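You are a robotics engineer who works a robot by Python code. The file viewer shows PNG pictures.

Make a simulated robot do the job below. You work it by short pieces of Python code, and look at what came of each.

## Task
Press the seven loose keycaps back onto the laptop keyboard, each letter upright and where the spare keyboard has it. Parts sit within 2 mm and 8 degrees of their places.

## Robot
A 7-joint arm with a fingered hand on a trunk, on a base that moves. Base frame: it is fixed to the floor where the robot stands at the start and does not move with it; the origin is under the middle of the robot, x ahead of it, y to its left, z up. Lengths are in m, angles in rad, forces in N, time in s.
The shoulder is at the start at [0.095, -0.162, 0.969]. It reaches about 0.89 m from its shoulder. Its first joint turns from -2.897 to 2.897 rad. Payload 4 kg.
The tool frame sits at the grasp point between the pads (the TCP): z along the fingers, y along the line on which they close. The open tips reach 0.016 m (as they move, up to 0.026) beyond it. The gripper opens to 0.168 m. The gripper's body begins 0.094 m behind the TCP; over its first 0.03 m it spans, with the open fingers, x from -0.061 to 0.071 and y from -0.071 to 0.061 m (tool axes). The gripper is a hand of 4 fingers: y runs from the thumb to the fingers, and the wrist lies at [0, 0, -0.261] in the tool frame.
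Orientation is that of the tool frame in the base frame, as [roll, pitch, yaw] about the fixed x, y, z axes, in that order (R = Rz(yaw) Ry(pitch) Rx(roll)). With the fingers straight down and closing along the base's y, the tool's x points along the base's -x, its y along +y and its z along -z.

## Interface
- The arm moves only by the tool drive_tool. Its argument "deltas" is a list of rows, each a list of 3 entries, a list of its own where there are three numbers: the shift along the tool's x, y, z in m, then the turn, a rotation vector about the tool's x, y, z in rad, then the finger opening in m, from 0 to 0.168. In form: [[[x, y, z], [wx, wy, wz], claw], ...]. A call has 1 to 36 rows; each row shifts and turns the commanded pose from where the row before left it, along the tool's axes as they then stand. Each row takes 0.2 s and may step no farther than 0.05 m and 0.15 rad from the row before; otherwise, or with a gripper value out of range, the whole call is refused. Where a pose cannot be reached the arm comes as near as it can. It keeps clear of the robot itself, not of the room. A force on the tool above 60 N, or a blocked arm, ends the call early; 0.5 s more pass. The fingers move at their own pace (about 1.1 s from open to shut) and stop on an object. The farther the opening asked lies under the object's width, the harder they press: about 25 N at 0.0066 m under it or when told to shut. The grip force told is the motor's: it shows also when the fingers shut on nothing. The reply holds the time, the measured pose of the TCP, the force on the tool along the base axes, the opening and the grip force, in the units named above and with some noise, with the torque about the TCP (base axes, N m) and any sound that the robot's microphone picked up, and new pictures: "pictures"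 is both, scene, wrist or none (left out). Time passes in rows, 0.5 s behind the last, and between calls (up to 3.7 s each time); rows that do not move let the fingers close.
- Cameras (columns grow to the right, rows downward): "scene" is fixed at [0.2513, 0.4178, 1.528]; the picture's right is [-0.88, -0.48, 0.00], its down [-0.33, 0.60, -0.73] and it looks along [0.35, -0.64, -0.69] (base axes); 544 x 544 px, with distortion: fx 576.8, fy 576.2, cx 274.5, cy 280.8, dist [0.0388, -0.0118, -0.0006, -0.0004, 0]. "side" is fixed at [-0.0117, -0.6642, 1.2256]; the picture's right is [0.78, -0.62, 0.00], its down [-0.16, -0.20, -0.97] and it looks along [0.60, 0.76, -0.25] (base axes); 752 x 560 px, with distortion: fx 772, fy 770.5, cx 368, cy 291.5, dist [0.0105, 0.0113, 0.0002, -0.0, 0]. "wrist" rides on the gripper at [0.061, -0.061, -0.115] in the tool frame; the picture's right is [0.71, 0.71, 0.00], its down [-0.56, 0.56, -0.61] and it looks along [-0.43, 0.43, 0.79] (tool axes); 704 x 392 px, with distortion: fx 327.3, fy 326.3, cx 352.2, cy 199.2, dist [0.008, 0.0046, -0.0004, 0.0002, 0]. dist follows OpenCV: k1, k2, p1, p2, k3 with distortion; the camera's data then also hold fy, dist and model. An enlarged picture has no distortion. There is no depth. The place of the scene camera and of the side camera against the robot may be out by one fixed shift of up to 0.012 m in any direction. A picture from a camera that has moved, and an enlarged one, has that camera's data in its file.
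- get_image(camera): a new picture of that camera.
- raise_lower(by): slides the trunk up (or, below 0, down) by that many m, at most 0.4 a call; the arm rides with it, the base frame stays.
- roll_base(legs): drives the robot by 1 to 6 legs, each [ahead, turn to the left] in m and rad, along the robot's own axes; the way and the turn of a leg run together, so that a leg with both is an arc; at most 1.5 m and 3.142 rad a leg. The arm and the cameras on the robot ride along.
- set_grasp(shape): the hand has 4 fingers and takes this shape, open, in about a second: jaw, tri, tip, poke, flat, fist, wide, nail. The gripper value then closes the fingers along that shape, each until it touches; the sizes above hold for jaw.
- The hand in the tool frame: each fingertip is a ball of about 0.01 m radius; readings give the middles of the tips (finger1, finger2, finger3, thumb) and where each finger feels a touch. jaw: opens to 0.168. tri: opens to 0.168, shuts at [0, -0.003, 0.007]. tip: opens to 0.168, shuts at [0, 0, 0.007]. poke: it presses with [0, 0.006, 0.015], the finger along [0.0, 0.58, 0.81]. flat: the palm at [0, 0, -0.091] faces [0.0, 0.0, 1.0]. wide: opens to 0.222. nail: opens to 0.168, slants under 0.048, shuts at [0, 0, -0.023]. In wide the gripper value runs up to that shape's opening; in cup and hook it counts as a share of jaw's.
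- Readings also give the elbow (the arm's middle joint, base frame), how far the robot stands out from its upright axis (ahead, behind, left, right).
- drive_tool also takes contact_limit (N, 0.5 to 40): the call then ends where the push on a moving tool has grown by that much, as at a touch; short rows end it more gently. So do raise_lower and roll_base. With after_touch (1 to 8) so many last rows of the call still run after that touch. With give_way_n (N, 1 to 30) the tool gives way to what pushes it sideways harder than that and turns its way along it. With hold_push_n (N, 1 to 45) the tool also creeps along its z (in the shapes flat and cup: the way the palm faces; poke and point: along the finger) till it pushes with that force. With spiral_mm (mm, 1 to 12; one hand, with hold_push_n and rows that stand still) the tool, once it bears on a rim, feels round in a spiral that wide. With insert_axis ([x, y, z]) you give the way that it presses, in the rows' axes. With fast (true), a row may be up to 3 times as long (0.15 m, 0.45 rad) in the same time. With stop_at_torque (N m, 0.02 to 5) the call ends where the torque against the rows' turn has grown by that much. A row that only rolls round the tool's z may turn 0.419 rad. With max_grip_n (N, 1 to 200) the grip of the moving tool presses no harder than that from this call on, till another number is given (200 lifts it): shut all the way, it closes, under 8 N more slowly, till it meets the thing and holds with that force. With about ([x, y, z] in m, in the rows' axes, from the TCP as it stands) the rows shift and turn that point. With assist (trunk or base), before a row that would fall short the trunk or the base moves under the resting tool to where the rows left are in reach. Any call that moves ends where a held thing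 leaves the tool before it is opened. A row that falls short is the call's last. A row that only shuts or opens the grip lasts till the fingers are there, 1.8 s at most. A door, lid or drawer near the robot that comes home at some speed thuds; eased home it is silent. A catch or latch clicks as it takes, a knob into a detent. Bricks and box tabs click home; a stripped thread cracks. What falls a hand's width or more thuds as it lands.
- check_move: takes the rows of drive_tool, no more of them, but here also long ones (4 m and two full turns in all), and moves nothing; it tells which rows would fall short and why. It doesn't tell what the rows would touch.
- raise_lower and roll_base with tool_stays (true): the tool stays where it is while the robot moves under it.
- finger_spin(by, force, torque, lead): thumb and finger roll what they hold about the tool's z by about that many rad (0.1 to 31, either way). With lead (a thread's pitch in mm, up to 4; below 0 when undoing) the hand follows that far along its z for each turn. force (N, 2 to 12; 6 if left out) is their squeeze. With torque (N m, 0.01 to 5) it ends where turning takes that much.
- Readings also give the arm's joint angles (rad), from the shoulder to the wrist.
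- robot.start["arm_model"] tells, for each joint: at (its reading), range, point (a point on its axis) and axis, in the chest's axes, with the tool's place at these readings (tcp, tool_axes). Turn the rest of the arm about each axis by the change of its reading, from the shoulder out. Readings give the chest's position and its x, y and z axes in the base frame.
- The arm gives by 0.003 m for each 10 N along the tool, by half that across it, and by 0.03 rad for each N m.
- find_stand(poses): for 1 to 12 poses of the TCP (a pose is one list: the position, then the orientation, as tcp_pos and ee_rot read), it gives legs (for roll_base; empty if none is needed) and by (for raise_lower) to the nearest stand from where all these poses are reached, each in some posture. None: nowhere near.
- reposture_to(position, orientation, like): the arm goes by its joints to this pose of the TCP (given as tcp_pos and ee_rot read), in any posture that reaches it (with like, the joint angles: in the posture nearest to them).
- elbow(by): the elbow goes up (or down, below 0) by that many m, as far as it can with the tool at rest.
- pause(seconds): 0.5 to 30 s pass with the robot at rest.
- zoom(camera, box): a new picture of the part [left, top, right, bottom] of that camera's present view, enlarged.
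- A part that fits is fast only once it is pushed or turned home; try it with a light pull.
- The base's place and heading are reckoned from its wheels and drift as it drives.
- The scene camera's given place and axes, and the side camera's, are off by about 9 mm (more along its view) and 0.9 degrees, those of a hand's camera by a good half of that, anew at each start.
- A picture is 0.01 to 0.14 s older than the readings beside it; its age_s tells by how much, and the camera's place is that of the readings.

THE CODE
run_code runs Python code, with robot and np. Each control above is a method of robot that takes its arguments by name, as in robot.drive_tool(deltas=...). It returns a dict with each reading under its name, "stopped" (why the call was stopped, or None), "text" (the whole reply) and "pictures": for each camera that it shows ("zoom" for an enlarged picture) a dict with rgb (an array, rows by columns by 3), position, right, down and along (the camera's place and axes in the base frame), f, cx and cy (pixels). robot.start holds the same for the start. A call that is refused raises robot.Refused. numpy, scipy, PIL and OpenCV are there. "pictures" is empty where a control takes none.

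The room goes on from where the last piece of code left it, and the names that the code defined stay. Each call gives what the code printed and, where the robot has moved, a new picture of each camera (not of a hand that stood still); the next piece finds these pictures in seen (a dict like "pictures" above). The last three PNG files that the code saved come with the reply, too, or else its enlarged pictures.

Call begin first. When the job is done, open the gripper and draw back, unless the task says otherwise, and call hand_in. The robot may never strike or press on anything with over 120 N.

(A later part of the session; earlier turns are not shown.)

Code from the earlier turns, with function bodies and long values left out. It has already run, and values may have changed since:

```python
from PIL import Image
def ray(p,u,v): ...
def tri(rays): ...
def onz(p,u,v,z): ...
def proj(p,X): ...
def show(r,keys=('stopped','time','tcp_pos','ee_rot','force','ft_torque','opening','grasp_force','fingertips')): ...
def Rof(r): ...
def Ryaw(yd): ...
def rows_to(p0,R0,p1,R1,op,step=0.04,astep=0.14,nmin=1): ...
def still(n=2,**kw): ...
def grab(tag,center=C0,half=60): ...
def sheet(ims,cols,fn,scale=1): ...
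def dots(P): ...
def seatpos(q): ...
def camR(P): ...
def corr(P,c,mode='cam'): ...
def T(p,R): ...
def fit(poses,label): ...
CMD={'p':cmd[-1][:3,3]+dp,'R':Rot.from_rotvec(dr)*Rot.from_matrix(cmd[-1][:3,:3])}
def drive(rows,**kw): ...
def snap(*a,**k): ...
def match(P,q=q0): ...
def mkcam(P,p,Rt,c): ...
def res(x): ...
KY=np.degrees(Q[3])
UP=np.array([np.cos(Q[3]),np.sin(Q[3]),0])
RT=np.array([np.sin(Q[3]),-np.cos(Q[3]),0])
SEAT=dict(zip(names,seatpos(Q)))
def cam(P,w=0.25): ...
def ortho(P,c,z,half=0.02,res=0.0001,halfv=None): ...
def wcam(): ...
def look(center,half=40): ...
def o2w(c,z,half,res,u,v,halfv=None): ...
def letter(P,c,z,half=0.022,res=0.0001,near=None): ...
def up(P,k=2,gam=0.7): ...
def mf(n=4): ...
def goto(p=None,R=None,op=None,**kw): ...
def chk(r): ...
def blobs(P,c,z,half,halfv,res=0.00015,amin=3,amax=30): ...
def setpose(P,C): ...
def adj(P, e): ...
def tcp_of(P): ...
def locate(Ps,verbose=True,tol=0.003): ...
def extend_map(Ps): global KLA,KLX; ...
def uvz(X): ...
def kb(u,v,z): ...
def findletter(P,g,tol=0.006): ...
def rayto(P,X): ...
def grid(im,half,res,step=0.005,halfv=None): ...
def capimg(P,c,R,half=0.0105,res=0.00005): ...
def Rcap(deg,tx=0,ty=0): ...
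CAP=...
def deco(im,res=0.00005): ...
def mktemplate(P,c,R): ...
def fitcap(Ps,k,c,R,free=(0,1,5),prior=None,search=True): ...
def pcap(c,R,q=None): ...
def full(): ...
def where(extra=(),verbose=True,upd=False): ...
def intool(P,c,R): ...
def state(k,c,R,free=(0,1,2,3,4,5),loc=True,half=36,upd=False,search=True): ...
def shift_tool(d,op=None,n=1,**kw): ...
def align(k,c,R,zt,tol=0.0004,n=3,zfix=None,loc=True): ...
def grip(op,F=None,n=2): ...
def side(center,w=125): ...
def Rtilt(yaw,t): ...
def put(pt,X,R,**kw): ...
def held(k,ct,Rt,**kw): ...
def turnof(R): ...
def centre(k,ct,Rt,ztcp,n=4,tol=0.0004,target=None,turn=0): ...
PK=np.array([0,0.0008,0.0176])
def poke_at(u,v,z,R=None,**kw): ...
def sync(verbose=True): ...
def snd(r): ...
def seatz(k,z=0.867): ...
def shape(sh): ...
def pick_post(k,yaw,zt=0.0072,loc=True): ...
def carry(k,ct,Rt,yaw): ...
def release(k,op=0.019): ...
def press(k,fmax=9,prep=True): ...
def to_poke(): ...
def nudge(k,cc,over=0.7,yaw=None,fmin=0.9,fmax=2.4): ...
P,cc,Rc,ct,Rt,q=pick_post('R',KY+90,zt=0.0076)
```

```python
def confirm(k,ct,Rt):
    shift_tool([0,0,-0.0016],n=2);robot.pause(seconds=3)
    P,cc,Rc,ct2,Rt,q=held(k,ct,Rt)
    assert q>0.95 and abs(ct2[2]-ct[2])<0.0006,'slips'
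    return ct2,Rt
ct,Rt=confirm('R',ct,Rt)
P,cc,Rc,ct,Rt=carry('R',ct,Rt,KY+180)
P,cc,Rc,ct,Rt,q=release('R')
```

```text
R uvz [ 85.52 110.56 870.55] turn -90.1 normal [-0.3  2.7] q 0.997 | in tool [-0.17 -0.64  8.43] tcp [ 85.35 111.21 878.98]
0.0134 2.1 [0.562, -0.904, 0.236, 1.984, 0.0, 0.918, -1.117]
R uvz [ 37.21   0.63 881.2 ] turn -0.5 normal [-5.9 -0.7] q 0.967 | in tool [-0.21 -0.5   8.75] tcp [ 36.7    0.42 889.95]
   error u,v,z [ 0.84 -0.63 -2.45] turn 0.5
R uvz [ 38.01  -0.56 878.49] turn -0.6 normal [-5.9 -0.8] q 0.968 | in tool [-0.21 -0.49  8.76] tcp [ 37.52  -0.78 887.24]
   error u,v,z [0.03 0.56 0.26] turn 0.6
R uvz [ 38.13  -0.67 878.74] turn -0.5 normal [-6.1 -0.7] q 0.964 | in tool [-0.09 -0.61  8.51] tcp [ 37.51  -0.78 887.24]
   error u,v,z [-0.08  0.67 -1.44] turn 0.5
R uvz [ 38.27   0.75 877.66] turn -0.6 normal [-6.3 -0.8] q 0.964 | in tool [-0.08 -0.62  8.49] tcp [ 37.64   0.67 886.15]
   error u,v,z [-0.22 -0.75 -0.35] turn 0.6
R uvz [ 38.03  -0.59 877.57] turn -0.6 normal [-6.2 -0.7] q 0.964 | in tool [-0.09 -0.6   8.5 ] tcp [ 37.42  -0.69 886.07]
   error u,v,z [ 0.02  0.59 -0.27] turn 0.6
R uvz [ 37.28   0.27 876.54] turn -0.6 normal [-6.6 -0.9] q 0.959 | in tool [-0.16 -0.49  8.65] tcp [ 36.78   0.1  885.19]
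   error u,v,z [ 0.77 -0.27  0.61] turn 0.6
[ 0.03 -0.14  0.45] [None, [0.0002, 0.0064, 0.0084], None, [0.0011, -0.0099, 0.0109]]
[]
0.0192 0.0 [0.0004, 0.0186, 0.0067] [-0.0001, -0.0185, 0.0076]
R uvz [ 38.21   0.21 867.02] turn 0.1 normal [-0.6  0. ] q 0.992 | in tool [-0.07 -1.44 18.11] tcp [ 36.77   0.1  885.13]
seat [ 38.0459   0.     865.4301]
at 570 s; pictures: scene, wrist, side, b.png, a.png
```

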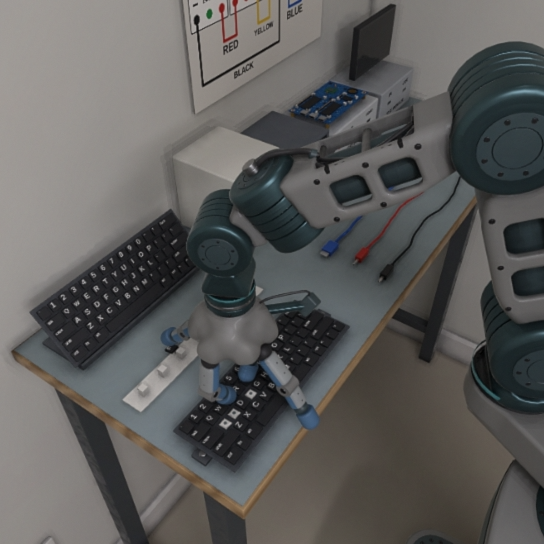

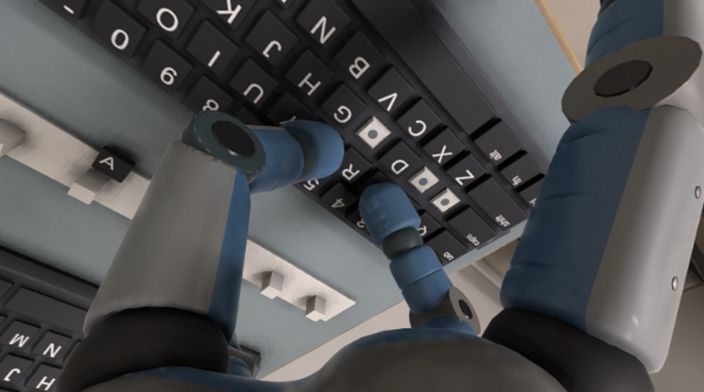

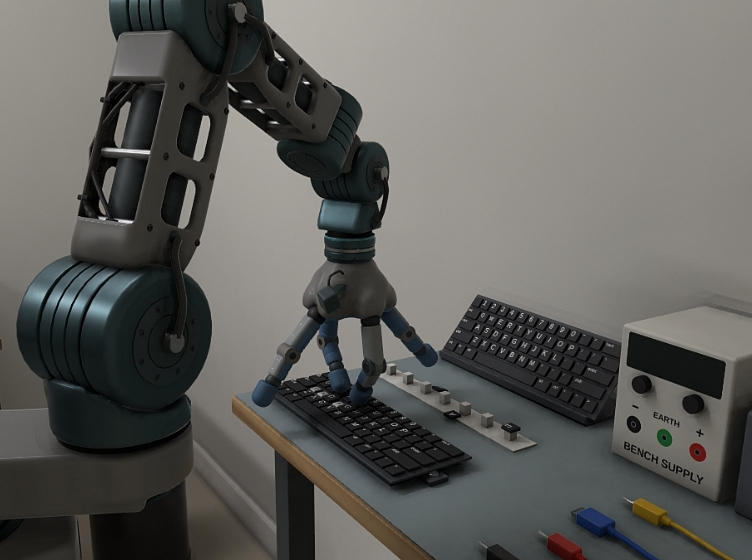

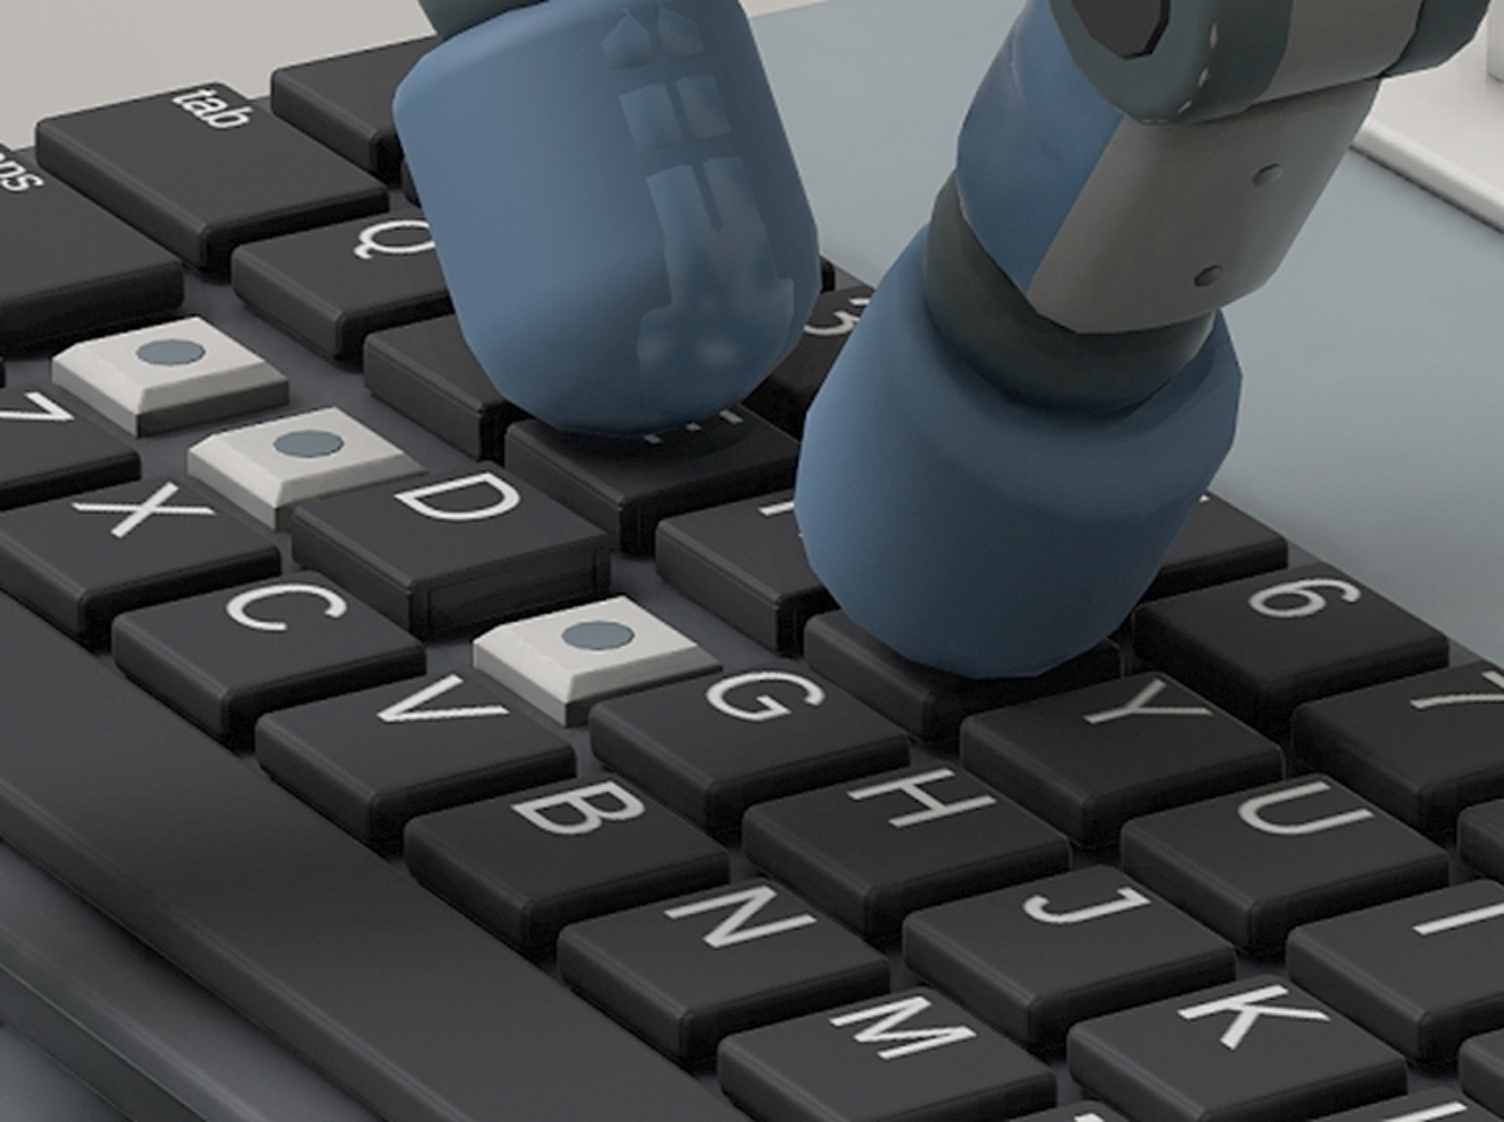

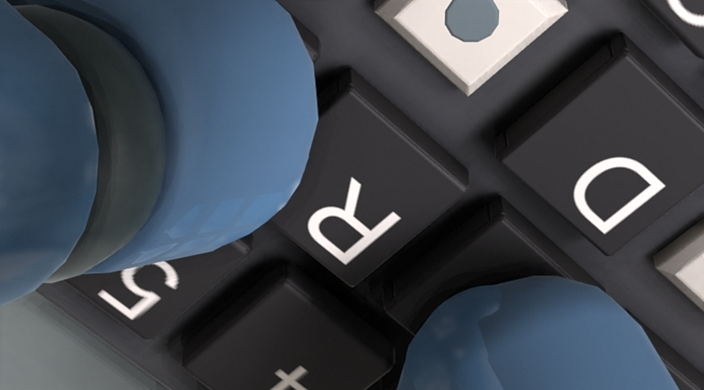

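```python
out=press('R')
goto(CMD['p']+[0,0,0.04],KY+90);shape('tip');grip(0.024)
P,cc,Rc,ct,Rt,q=pick_post('S',KY+90,zt=0.0074)
Image.fromarray(up(side(CAP['S'],80))).save('c.png');Image.fromarray(P['rgb']).save('a.png')
```

```text
nail at [ 38.3  -0.1 869.3]
868.0 [-0.23  0.32  0.01] None []
867.2 [-0.6  -0.25  2.41] [0.0011, 0.0001, 0.0177] ['heard: snap']
866.4 [-0.58  0.39  2.63] [0.0009, 0.0001, 0.0171] []
865.6 [-0.72 -0.5   6.09] [0.0011, -0.0002, 0.0177] []
R uvz [ 37.97  -0.05 867.  ] turn 0.3 normal [ 0.2 -0.1] q 0.999 | in tool [ 0.01  1.14 65.38] tcp [ 39.11  -0.15 932.38]
seat [ 38.05   0.   865.43] ['heard: snap']
op 0.024 -> 0.0241 gf 0.0 F [-0.14, -0.13, -0.18] tips [-0.0003, 0.0215, 0.0072] [-0.0001, -0.0216, 0.0066] idle [0.1237, 0.0002, -0.0127] touch None
S uvz [205.05 111.53 866.42] turn 90.1 normal [0. 0.] q 0.998 | in tool [ 0.43  0.68 26.08] tcp [205.49 110.85 892.5 ]
S uvz [205.33 111.3  866.11] turn 90.1 normal [0. 0.] q 0.996 | in tool [-0.13 -0.17 24.05] tcp [205.2  111.46 890.16]
S uvz [204.94 111.42 866.68] turn 90.0 normal [0. 0.] q 0.999 | in tool [ 0.01 -0.29  7.12] tcp [204.95 111.7  873.8 ]
op 0.018 -> 0.0241 gf 1.8 F [-0.04, 0.11, -0.17] tips [-0.0003, 0.0179, 0.0046] [-0.0001, -0.0201, 0.0059] idle [0.1191, 0.0009, -0.008] touch None
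op 0.012 -> 0.0154 gf 2.4 F [-0.04, -0.37, 0.23] tips [-0.0003, 0.0164, 0.0064] [0.0011, -0.016, 0.0065] idle [0.1157, 0.0, -0.0059] touch [None, [0.0003, 0.0076, 0.0067], None, [-0.0004, -0.0083, 0.0072]]
S uvz [205.49 111.05 868.42] turn 90.1 normal [-0.6  1.6] q 0.995 | in tool [-0.26 -0.16  7.43] tcp [205.24 111.2  875.85]
S uvz [205.51 111.07 868.39] turn 90.1 normal [-0.6  1.5] q 0.995 | in tool [-0.27 -0.14  7.46] tcp [205.24 111.2  875.85]
at 622 s; pictures: scene, wrist, side, b.png, c.png, a.png
```

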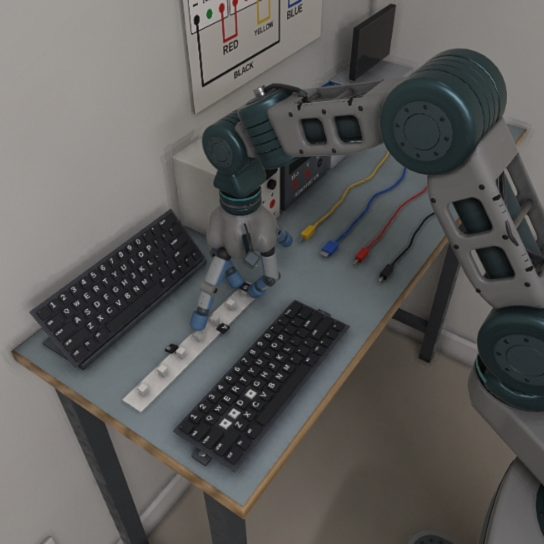

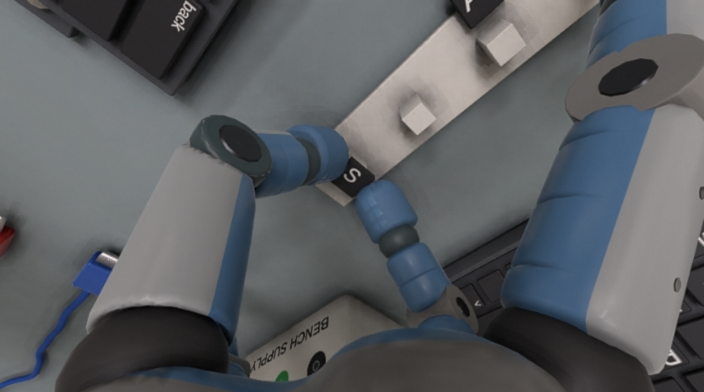

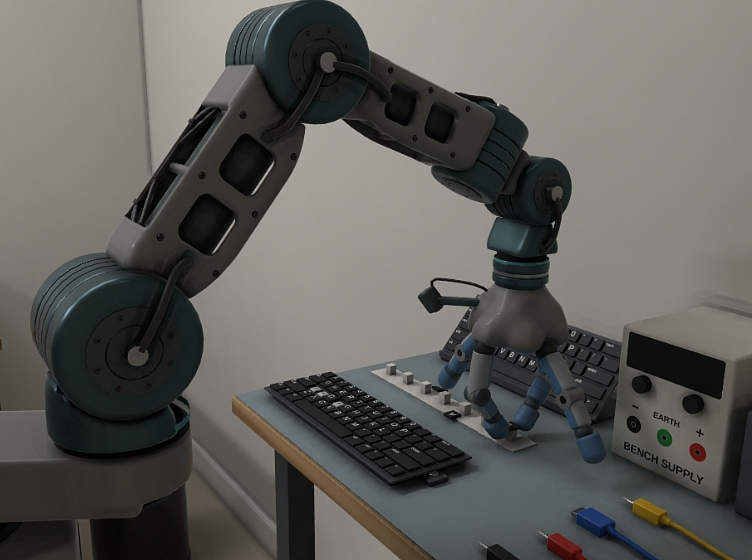

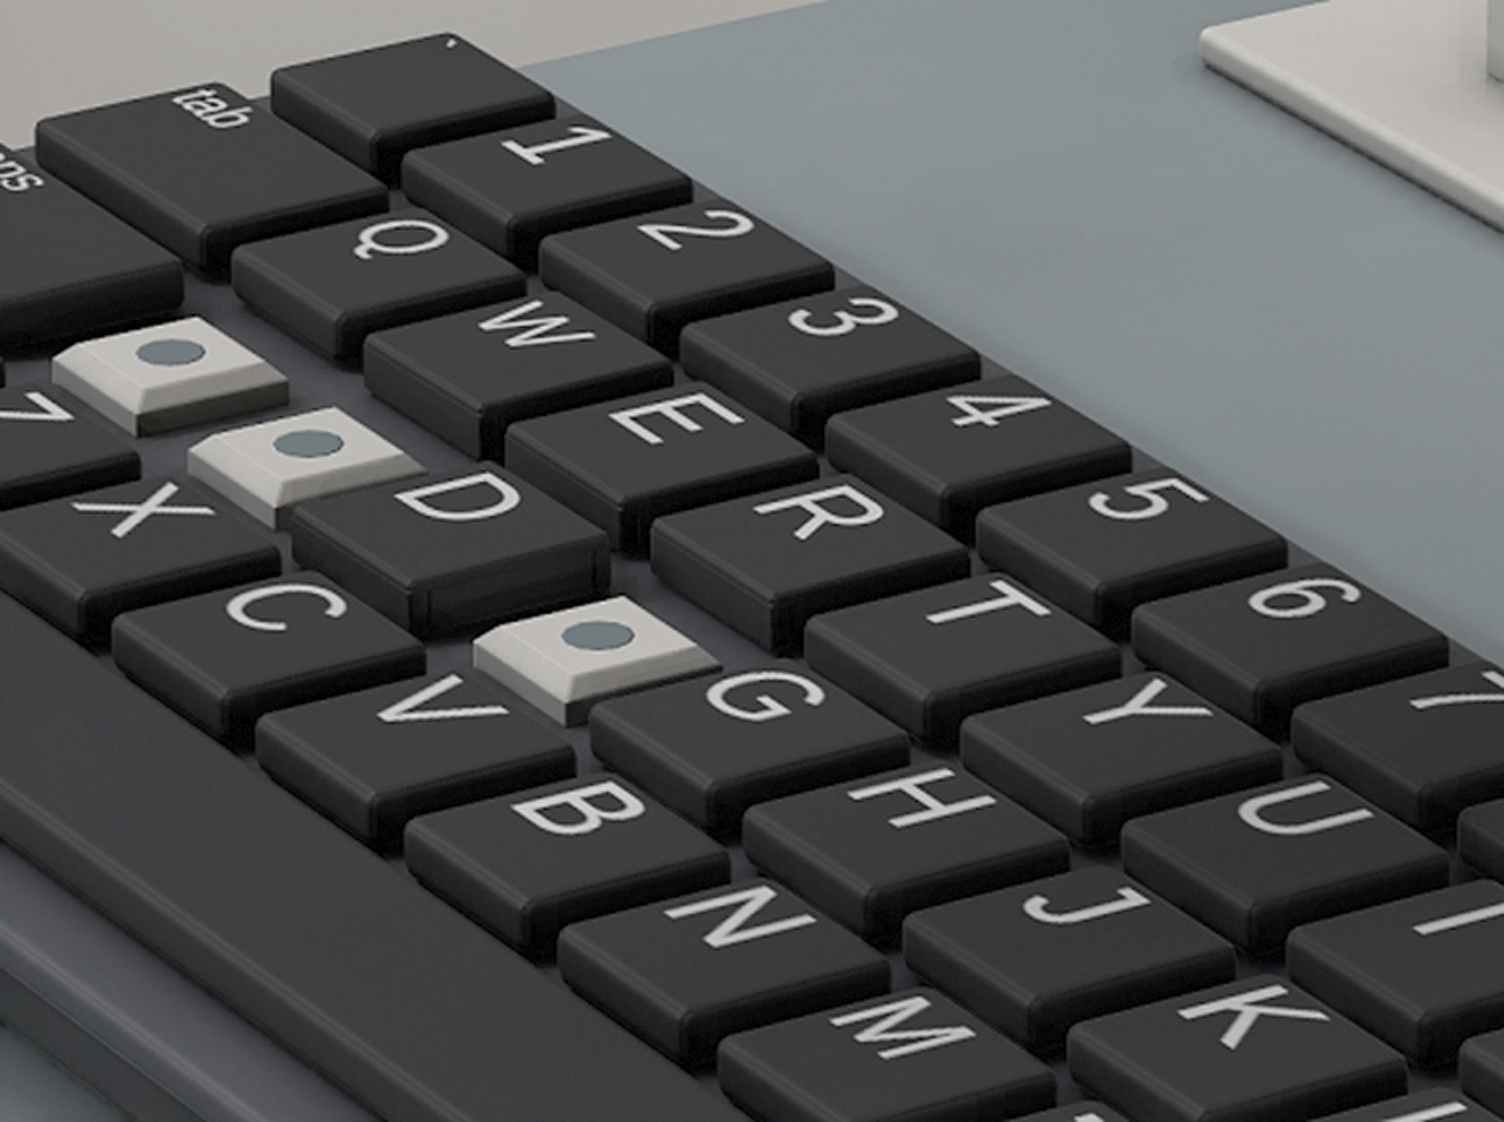

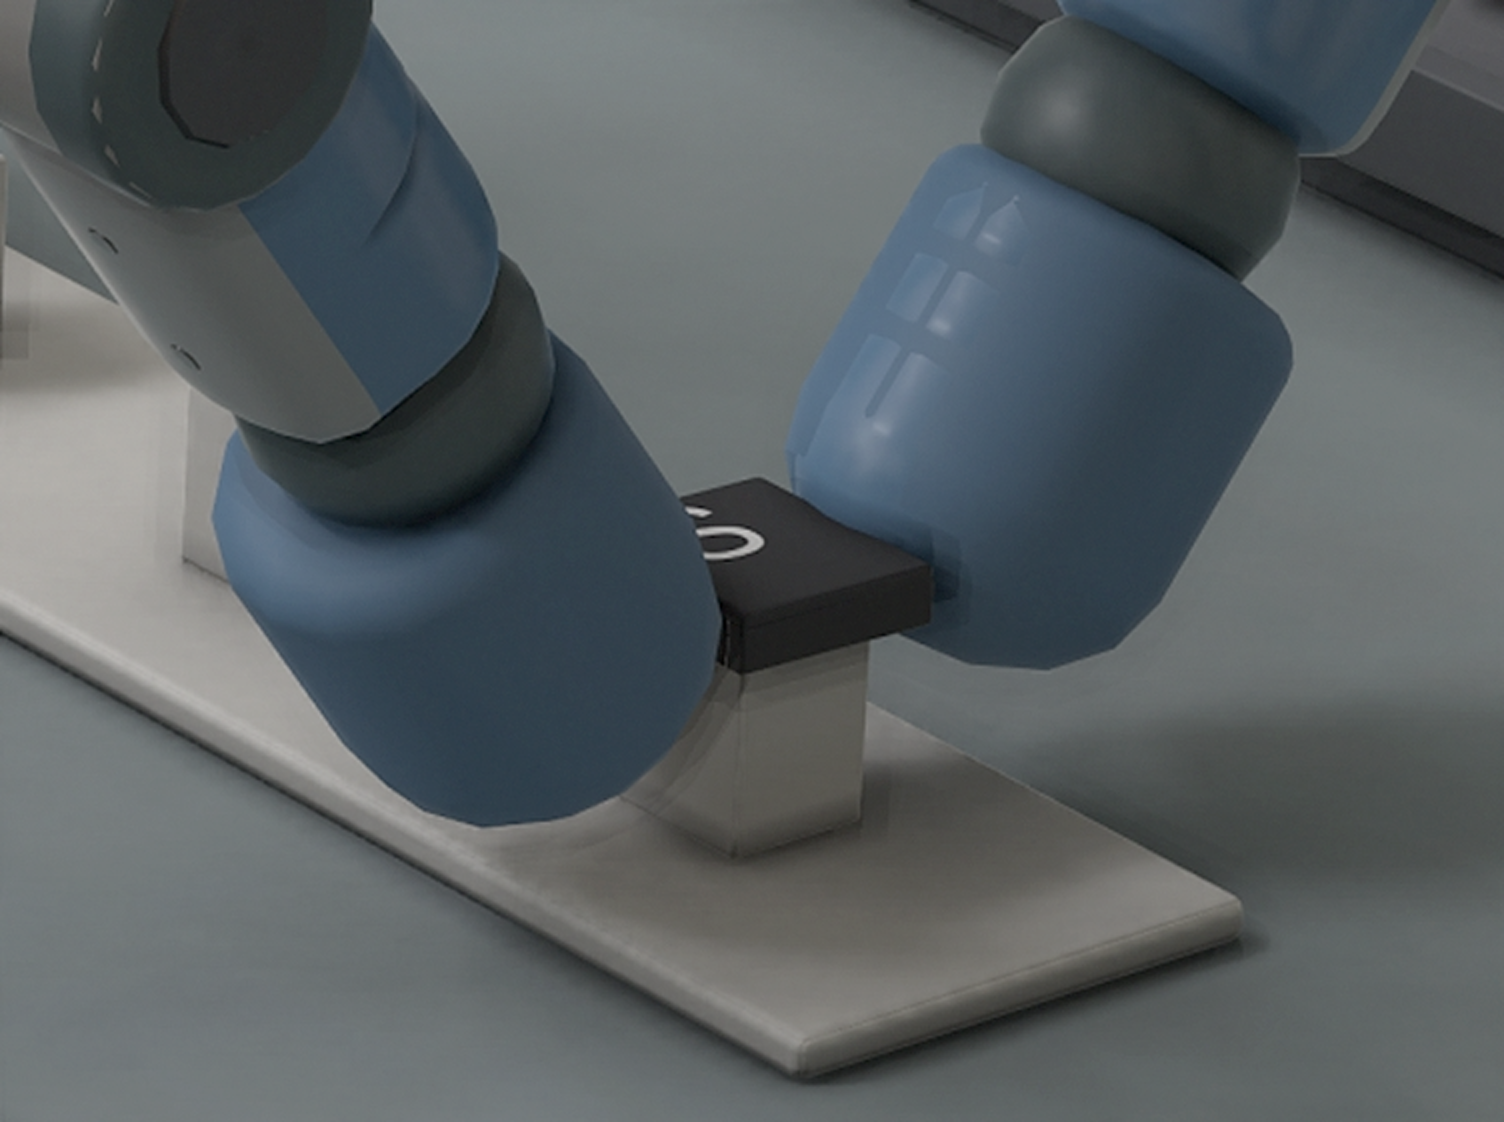

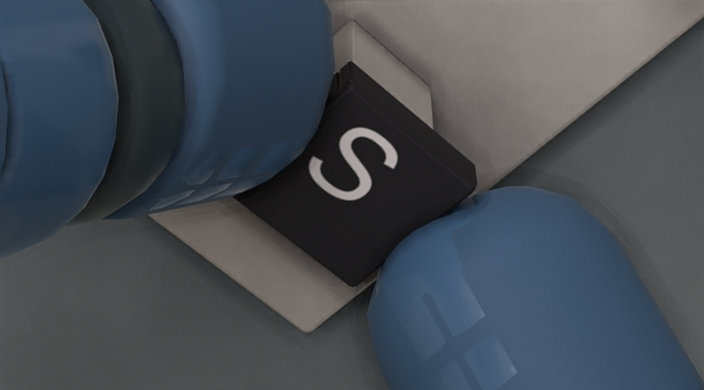

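```python
ct,Rt=confirm('S',ct,Rt)
P,cc,Rc,ct,Rt=carry('S',ct,Rt,KY)
P,cc,Rc,ct,Rt,q=release('S')
```

```text
S uvz [205.55 111.56 869.82] turn 90.0 normal [-0.7  1.5] q 0.995 | in tool [-0.33 -0.07  7.61] tcp [205.21 111.63 877.42]
0.0154 2.0 [0.145, -0.436, 0.075, 2.185, 0.0, 0.881, 1.976]
S uvz [  4.96 -19.98 884.05] turn -0.3 normal [1.8 0.2] q 0.998 | in tool [-0.08 -0.31  7.16] tcp [  5.27 -19.9  891.22]
   error u,v,z [-0.2   0.96 -3.72] turn 0.3
S uvz [  4.13 -18.93 880.14] turn -0.3 normal [1.7 0. ] q 0.999 | in tool [-0.04 -0.35  7.08] tcp [  4.48 -18.91 887.22]
   error u,v,z [ 0.63 -0.09  0.28] turn 0.3
S uvz [  4.16 -18.97 880.07] turn -0.2 normal [1.7 0. ] q 0.998 | in tool [-0.07 -0.32  7.13] tcp [  4.49 -18.92 887.21]
   error u,v,z [ 0.59 -0.05 -1.41] turn 0.2
S uvz [  4.95 -18.42 878.88] turn -0.2 normal [ 1.7 -0.1] q 0.998 | in tool [-0.07 -0.32  7.14] tcp [  5.27 -18.39 886.02]
   error u,v,z [-0.19 -0.6  -0.22] turn 0.2
S uvz [  4.86 -18.33 879.01] turn -0.2 normal [ 1.6 -0.2] q 0.999 | in tool [-0.   -0.39  6.99] tcp [  5.25 -18.37 886.  ]
   error u,v,z [-0.1  -0.68 -0.2 ] turn 0.2
S uvz [  4.59 -19.74 877.94] turn -0.3 normal [1.7 0.1] q 0.999 | in tool [-0.06 -0.34  7.11] tcp [  4.93 -19.7  885.05]
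   error u,v,z [0.17 0.72 0.75] turn 0.3
[-0.29  0.06 -0.12] [None, [0.0002, 0.0072, 0.0067], None, [0.0003, -0.0075, 0.0069]]
[]
0.02 0.0 [-0.0006, 0.0186, 0.0061] [-0.0003, -0.0185, 0.0058]
S uvz [  5.09 -19.45 866.36] turn -1.6 normal [0.7 0.2] q 0.995 | in tool [ 0.24  0.12 18.68] tcp [  4.99 -19.7  885.05]
seat [  4.7557 -19.0192 865.4301]
at 642 s; pictures: scene, wrist, side, b.png, a.png
```

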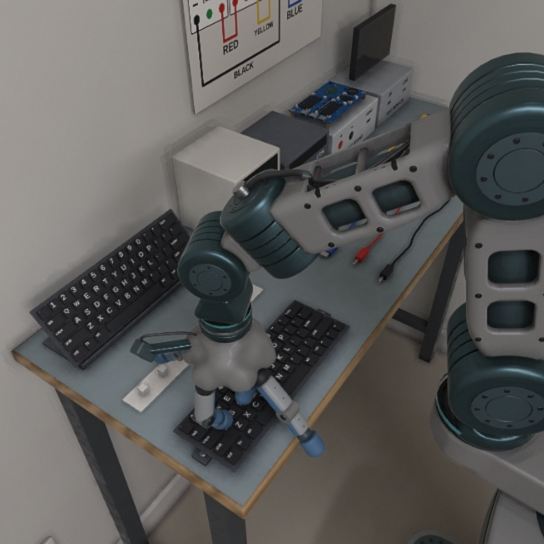

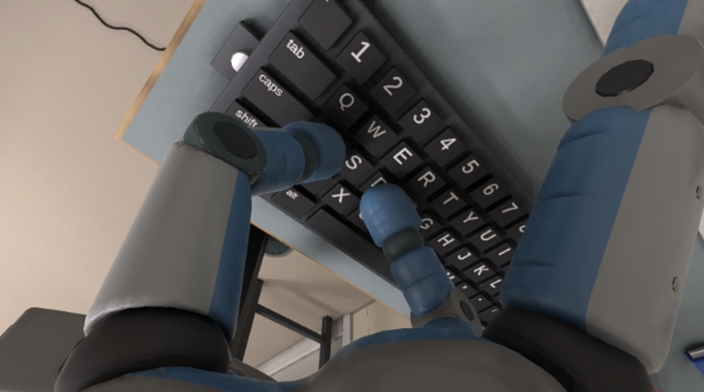

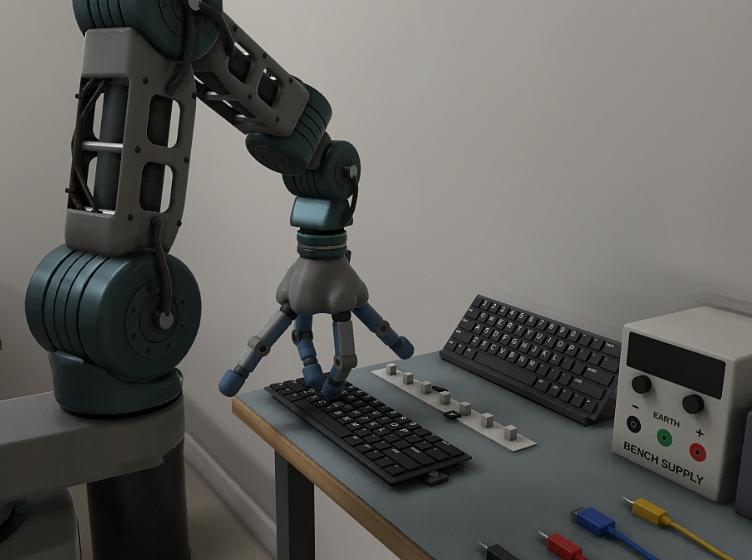

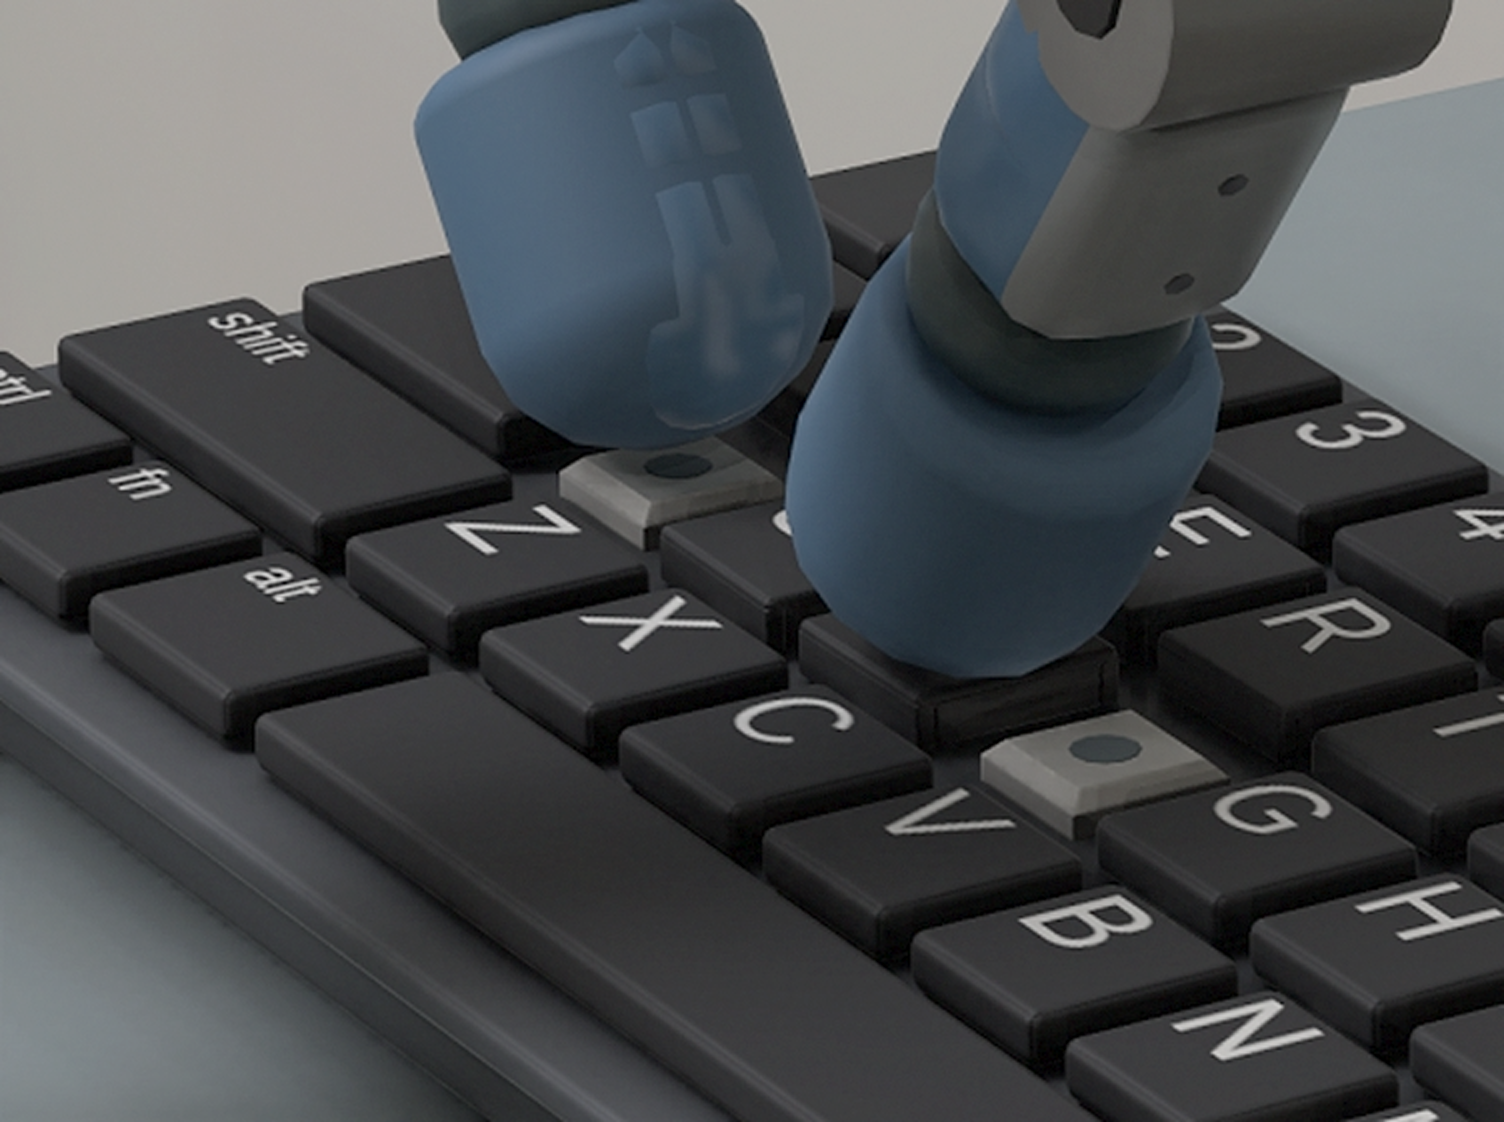

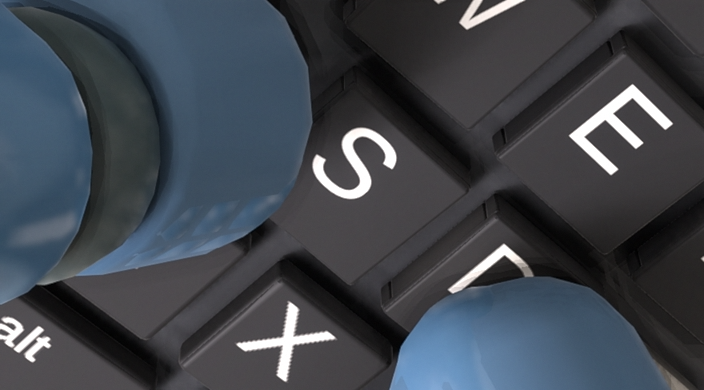

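```python
out=press('S')
```

```text
nail at [  4.6 -19.3 870.5]
868.0 [ 0.19 -0.06 -0.04] None []
867.2 [0.73 0.21 1.9 ] [-0.0004, 0.0004, 0.0182] ['heard: snap']
866.4 [0.69 0.   2.73] [-0.0004, 0.0001, 0.0176] []
865.6 [0.13 0.68 6.11] [-0.0012, 0.0003, 0.018] []
S uvz [  4.81 -19.12 867.  ] turn -1.5 normal [ 0.  -0.5] q 0.999 | in tool [-0.36  0.43 64.99] tcp [  4.46 -18.87 931.99]
seat [  4.76 -19.02 865.43] ['heard: snap']
at 661 s; pictures: scene, wrist, side, b.png
```

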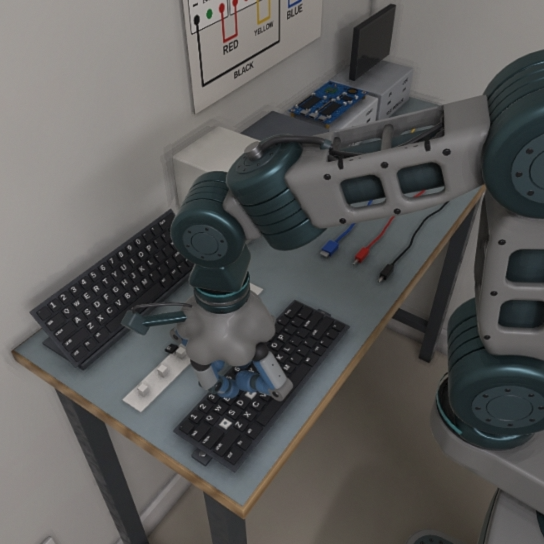

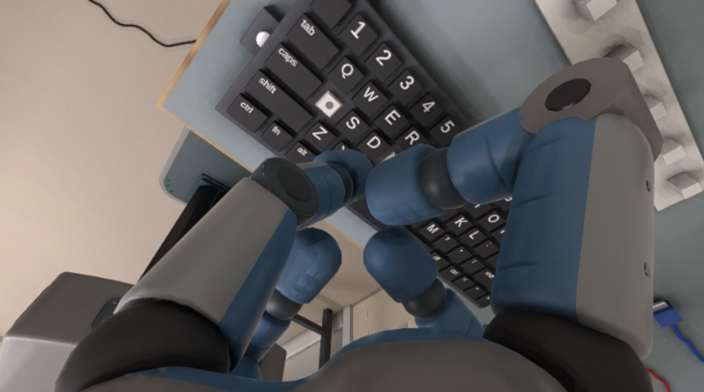

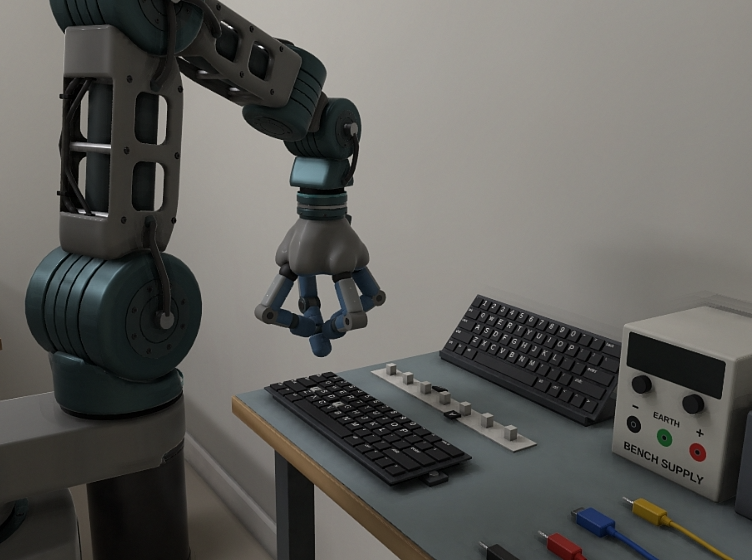

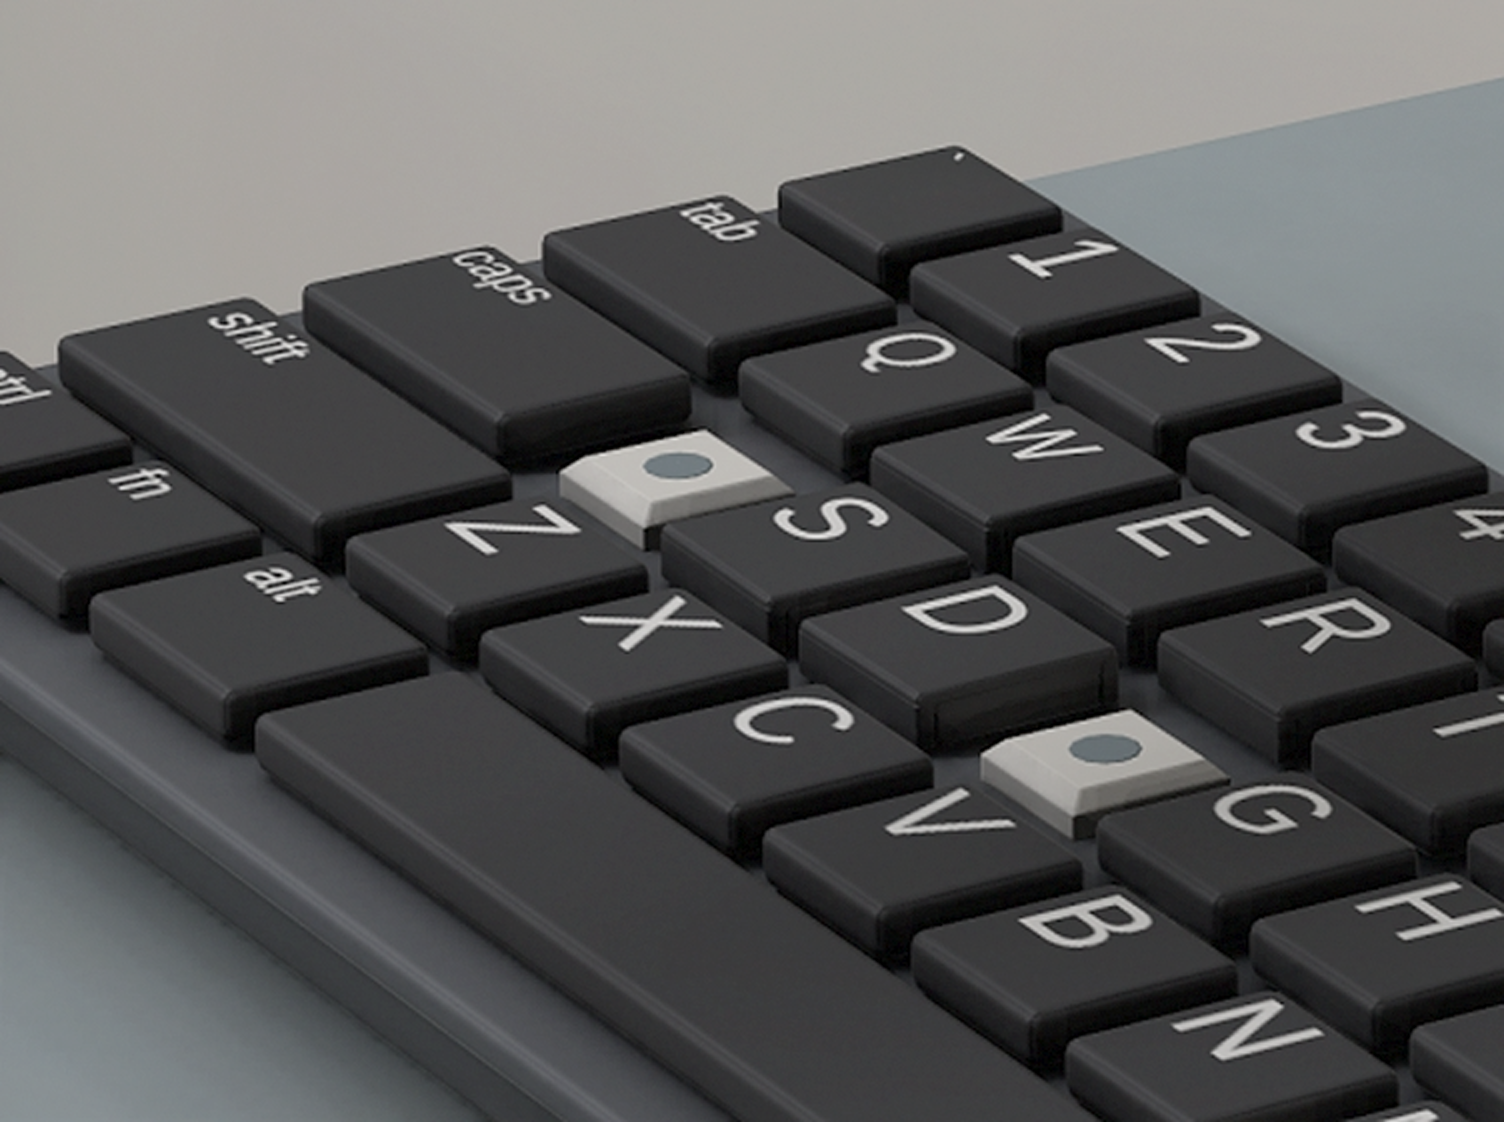

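```python
CAP['A']=kb(122.85,93.7,856.7);CAP['F']=kb(47.3,133.4,855.66)
def push(a,b,z,yaw,zs=885,step=0.002,lift=True,fl=6,center=None):
    goto(R=yaw)
    poke_at(a[0],a[1],zs,step=0.015);sync(False);poke_at(a[0],a[1],z+5,step=0.005);t=sync(True)
    poke_at(a[0],a[1],z,step=0.003);t=sync(True)
    if t is not None:
        e=uvz(t[0]+t[1].apply(PK));print('nail at',e.round(1))
        if abs(e[2]-z)>0.4: poke_at(a[0],a[1],z);
    f0,r=mf(5);print(f0,r.get('touch'))
    a=np.array(a,float);b=np.array(b,float);n=int(np.ceil(np.linalg.norm(b-a)/6));sims=[]
    for i in range(1,n+1):
        p=a+(b-a)*i/n;poke_at(p[0],p[1],z,step=step);f,r=mf(3);print(p.round(1),(f-f0).round(2),r.get('touch'))
        sims.append(side(kb(*((a+b)/2),860),80)['rgb'])
        if np.linalg.norm(f-f0)>fl:print('too much force');break
    if lift:
        d=(b-a)/np.linalg.norm(b-a);q_=p-d*1.5
        poke_at(q_[0],q_[1],z+1.5);poke_at(q_[0],q_[1],z+8,step=0.004);poke_at(q_[0],q_[1],915,step=0.015);still(2)
    sheet(sims,3,'b.png',0.66)
poke_at(111,93.2,915)
push((111,93.2),(137.3,93.2),855.4,KY)
P,cc,Rc,ct,Rt,q=state('A',kb(145,93.5,856.5),Rcap(180),upd=True);Image.fromarray(P['rgb']).save('a.png')
```

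```text
locate n 4 med 0.28 true-cmd [ 0.05  0.34 -0.08] [-0.4  0.2 -2. ] sig [0.31 0.15 0.35]
locate n 3 med 0.12 true-cmd [-0.5  -0.03 -0.08] [-0.9  0.1 -0.5] sig [0.31 0.16 0.36]
nail at [111.1  92.7 855.3]
[-0.05 -0.08 -0.06] None
[116.3  93.2] [ 0.24  0.1  -0.46] None
[121.5  93.2] [ 0.11 -0.1   0.48] [None, None, None, [-0.0001, 0.0018, 0.0165]]
[126.8  93.2] [-0.07  0.1   0.24] None
[132.   93.2] [-0.08  0.29  0.62] None
[137.3  93.2] [0.23 0.34 0.23] None
A uvz [145.78  93.83 857.02] turn 179.9 normal [0.3 0. ] q 0.998 | in tool [ 0.03  9.9  76.14] tcp [135.86  93.78 933.17]
at 680 s; pictures: scene, wrist, side, b.png, a.png
```

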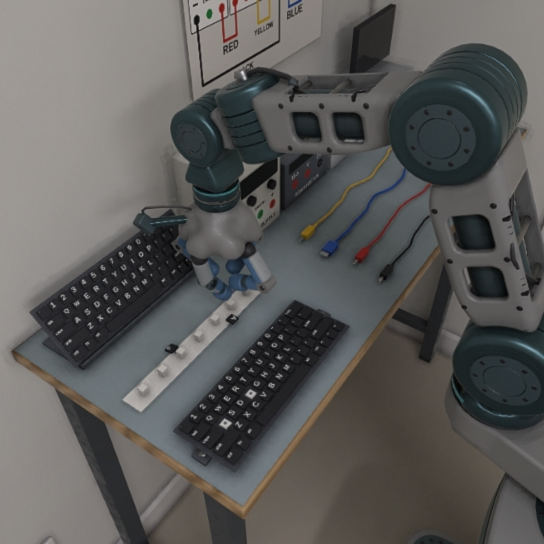

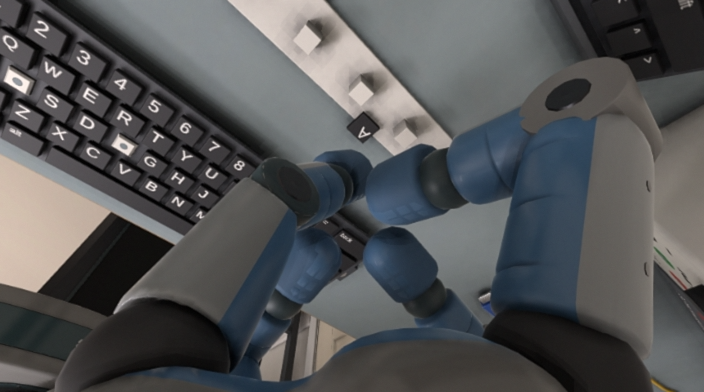

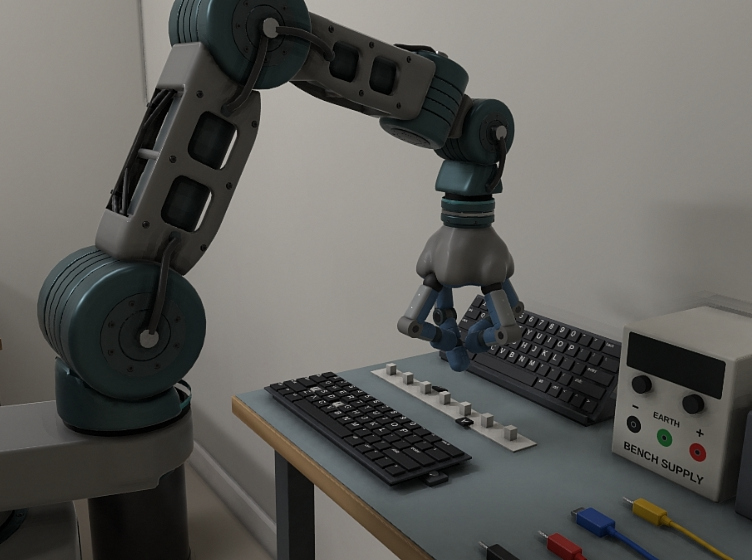

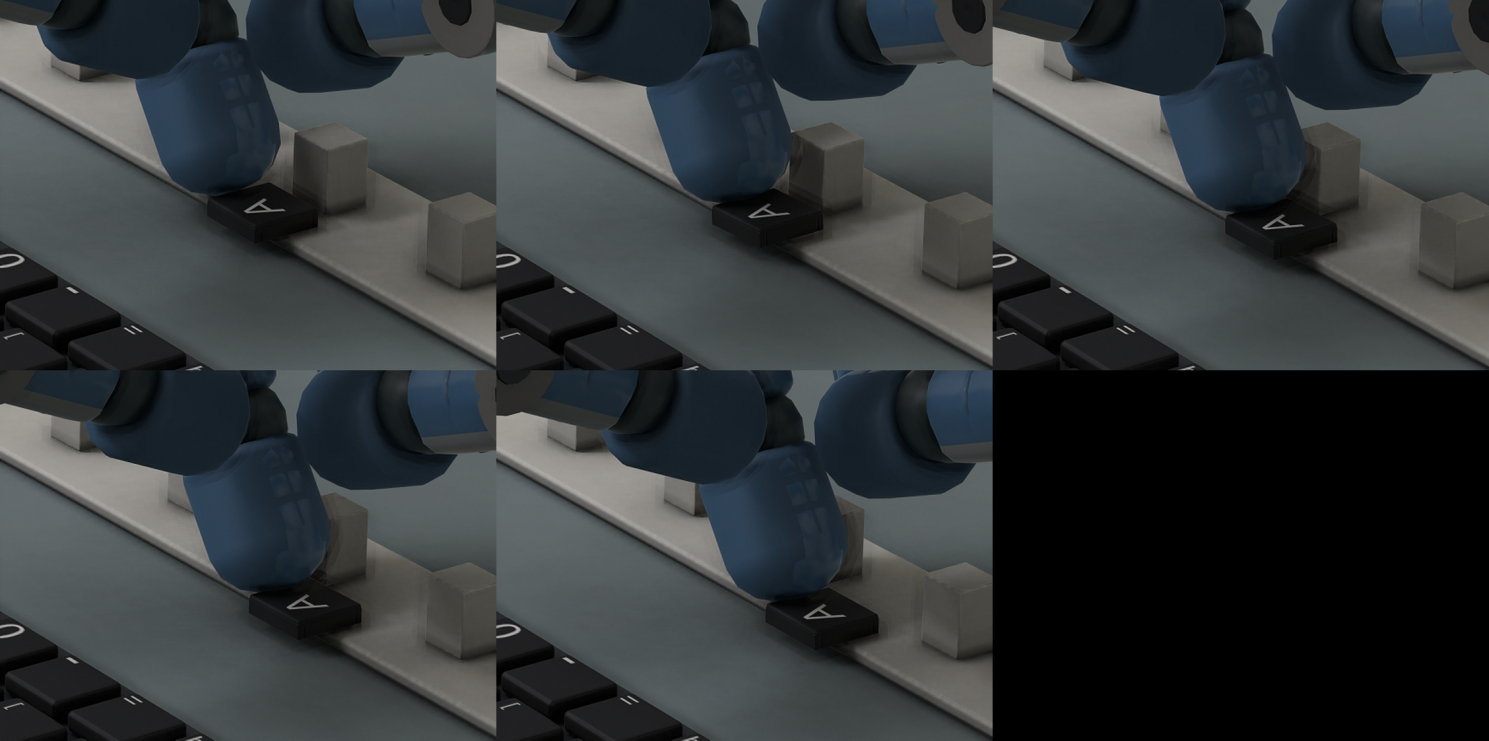

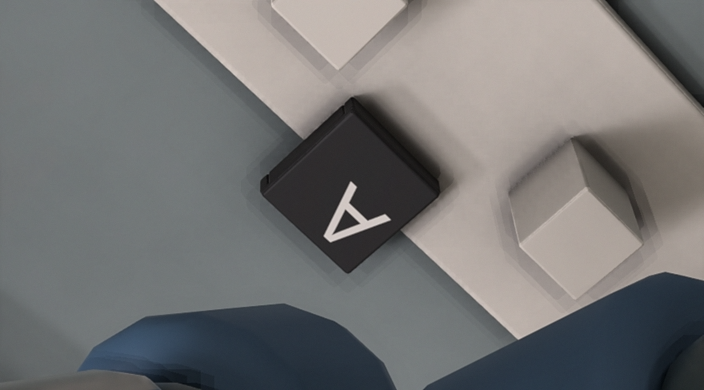

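```python
poke_at(145.6,106,915)
push((145.6,106),(145.6,91.5),855.4,KY+90)
goto(kb(160,70,935));still(2)
P,cc,Rc,ct,Rt,q=state('A',kb(145.6,84,854),Rcap(180),upd=True);Image.fromarray(P['rgb']).save('a.png')
```

```text
locate: only 1
locate: only 1
[-0.08  0.02  0.31] [None, None, None, [0.0006, -0.0046, 0.0148]]
[145.6 101.2] [ 0.   -0.14 -0.39] None
[145.6  96.3] [ 0.14 -0.22 -0.25] None
[145.6  91.5] [ 0.06  0.06 -0.3 ] None
A uvz [145.37  83.01 853.49] turn -179.1 normal [ 0.1 -0.5] q 0.997 | in tool [13.94 13.04 81.62] tcp [159.29  69.96 935.11]
at 699 s; pictures: scene, wrist, side, b.png, a.png
```

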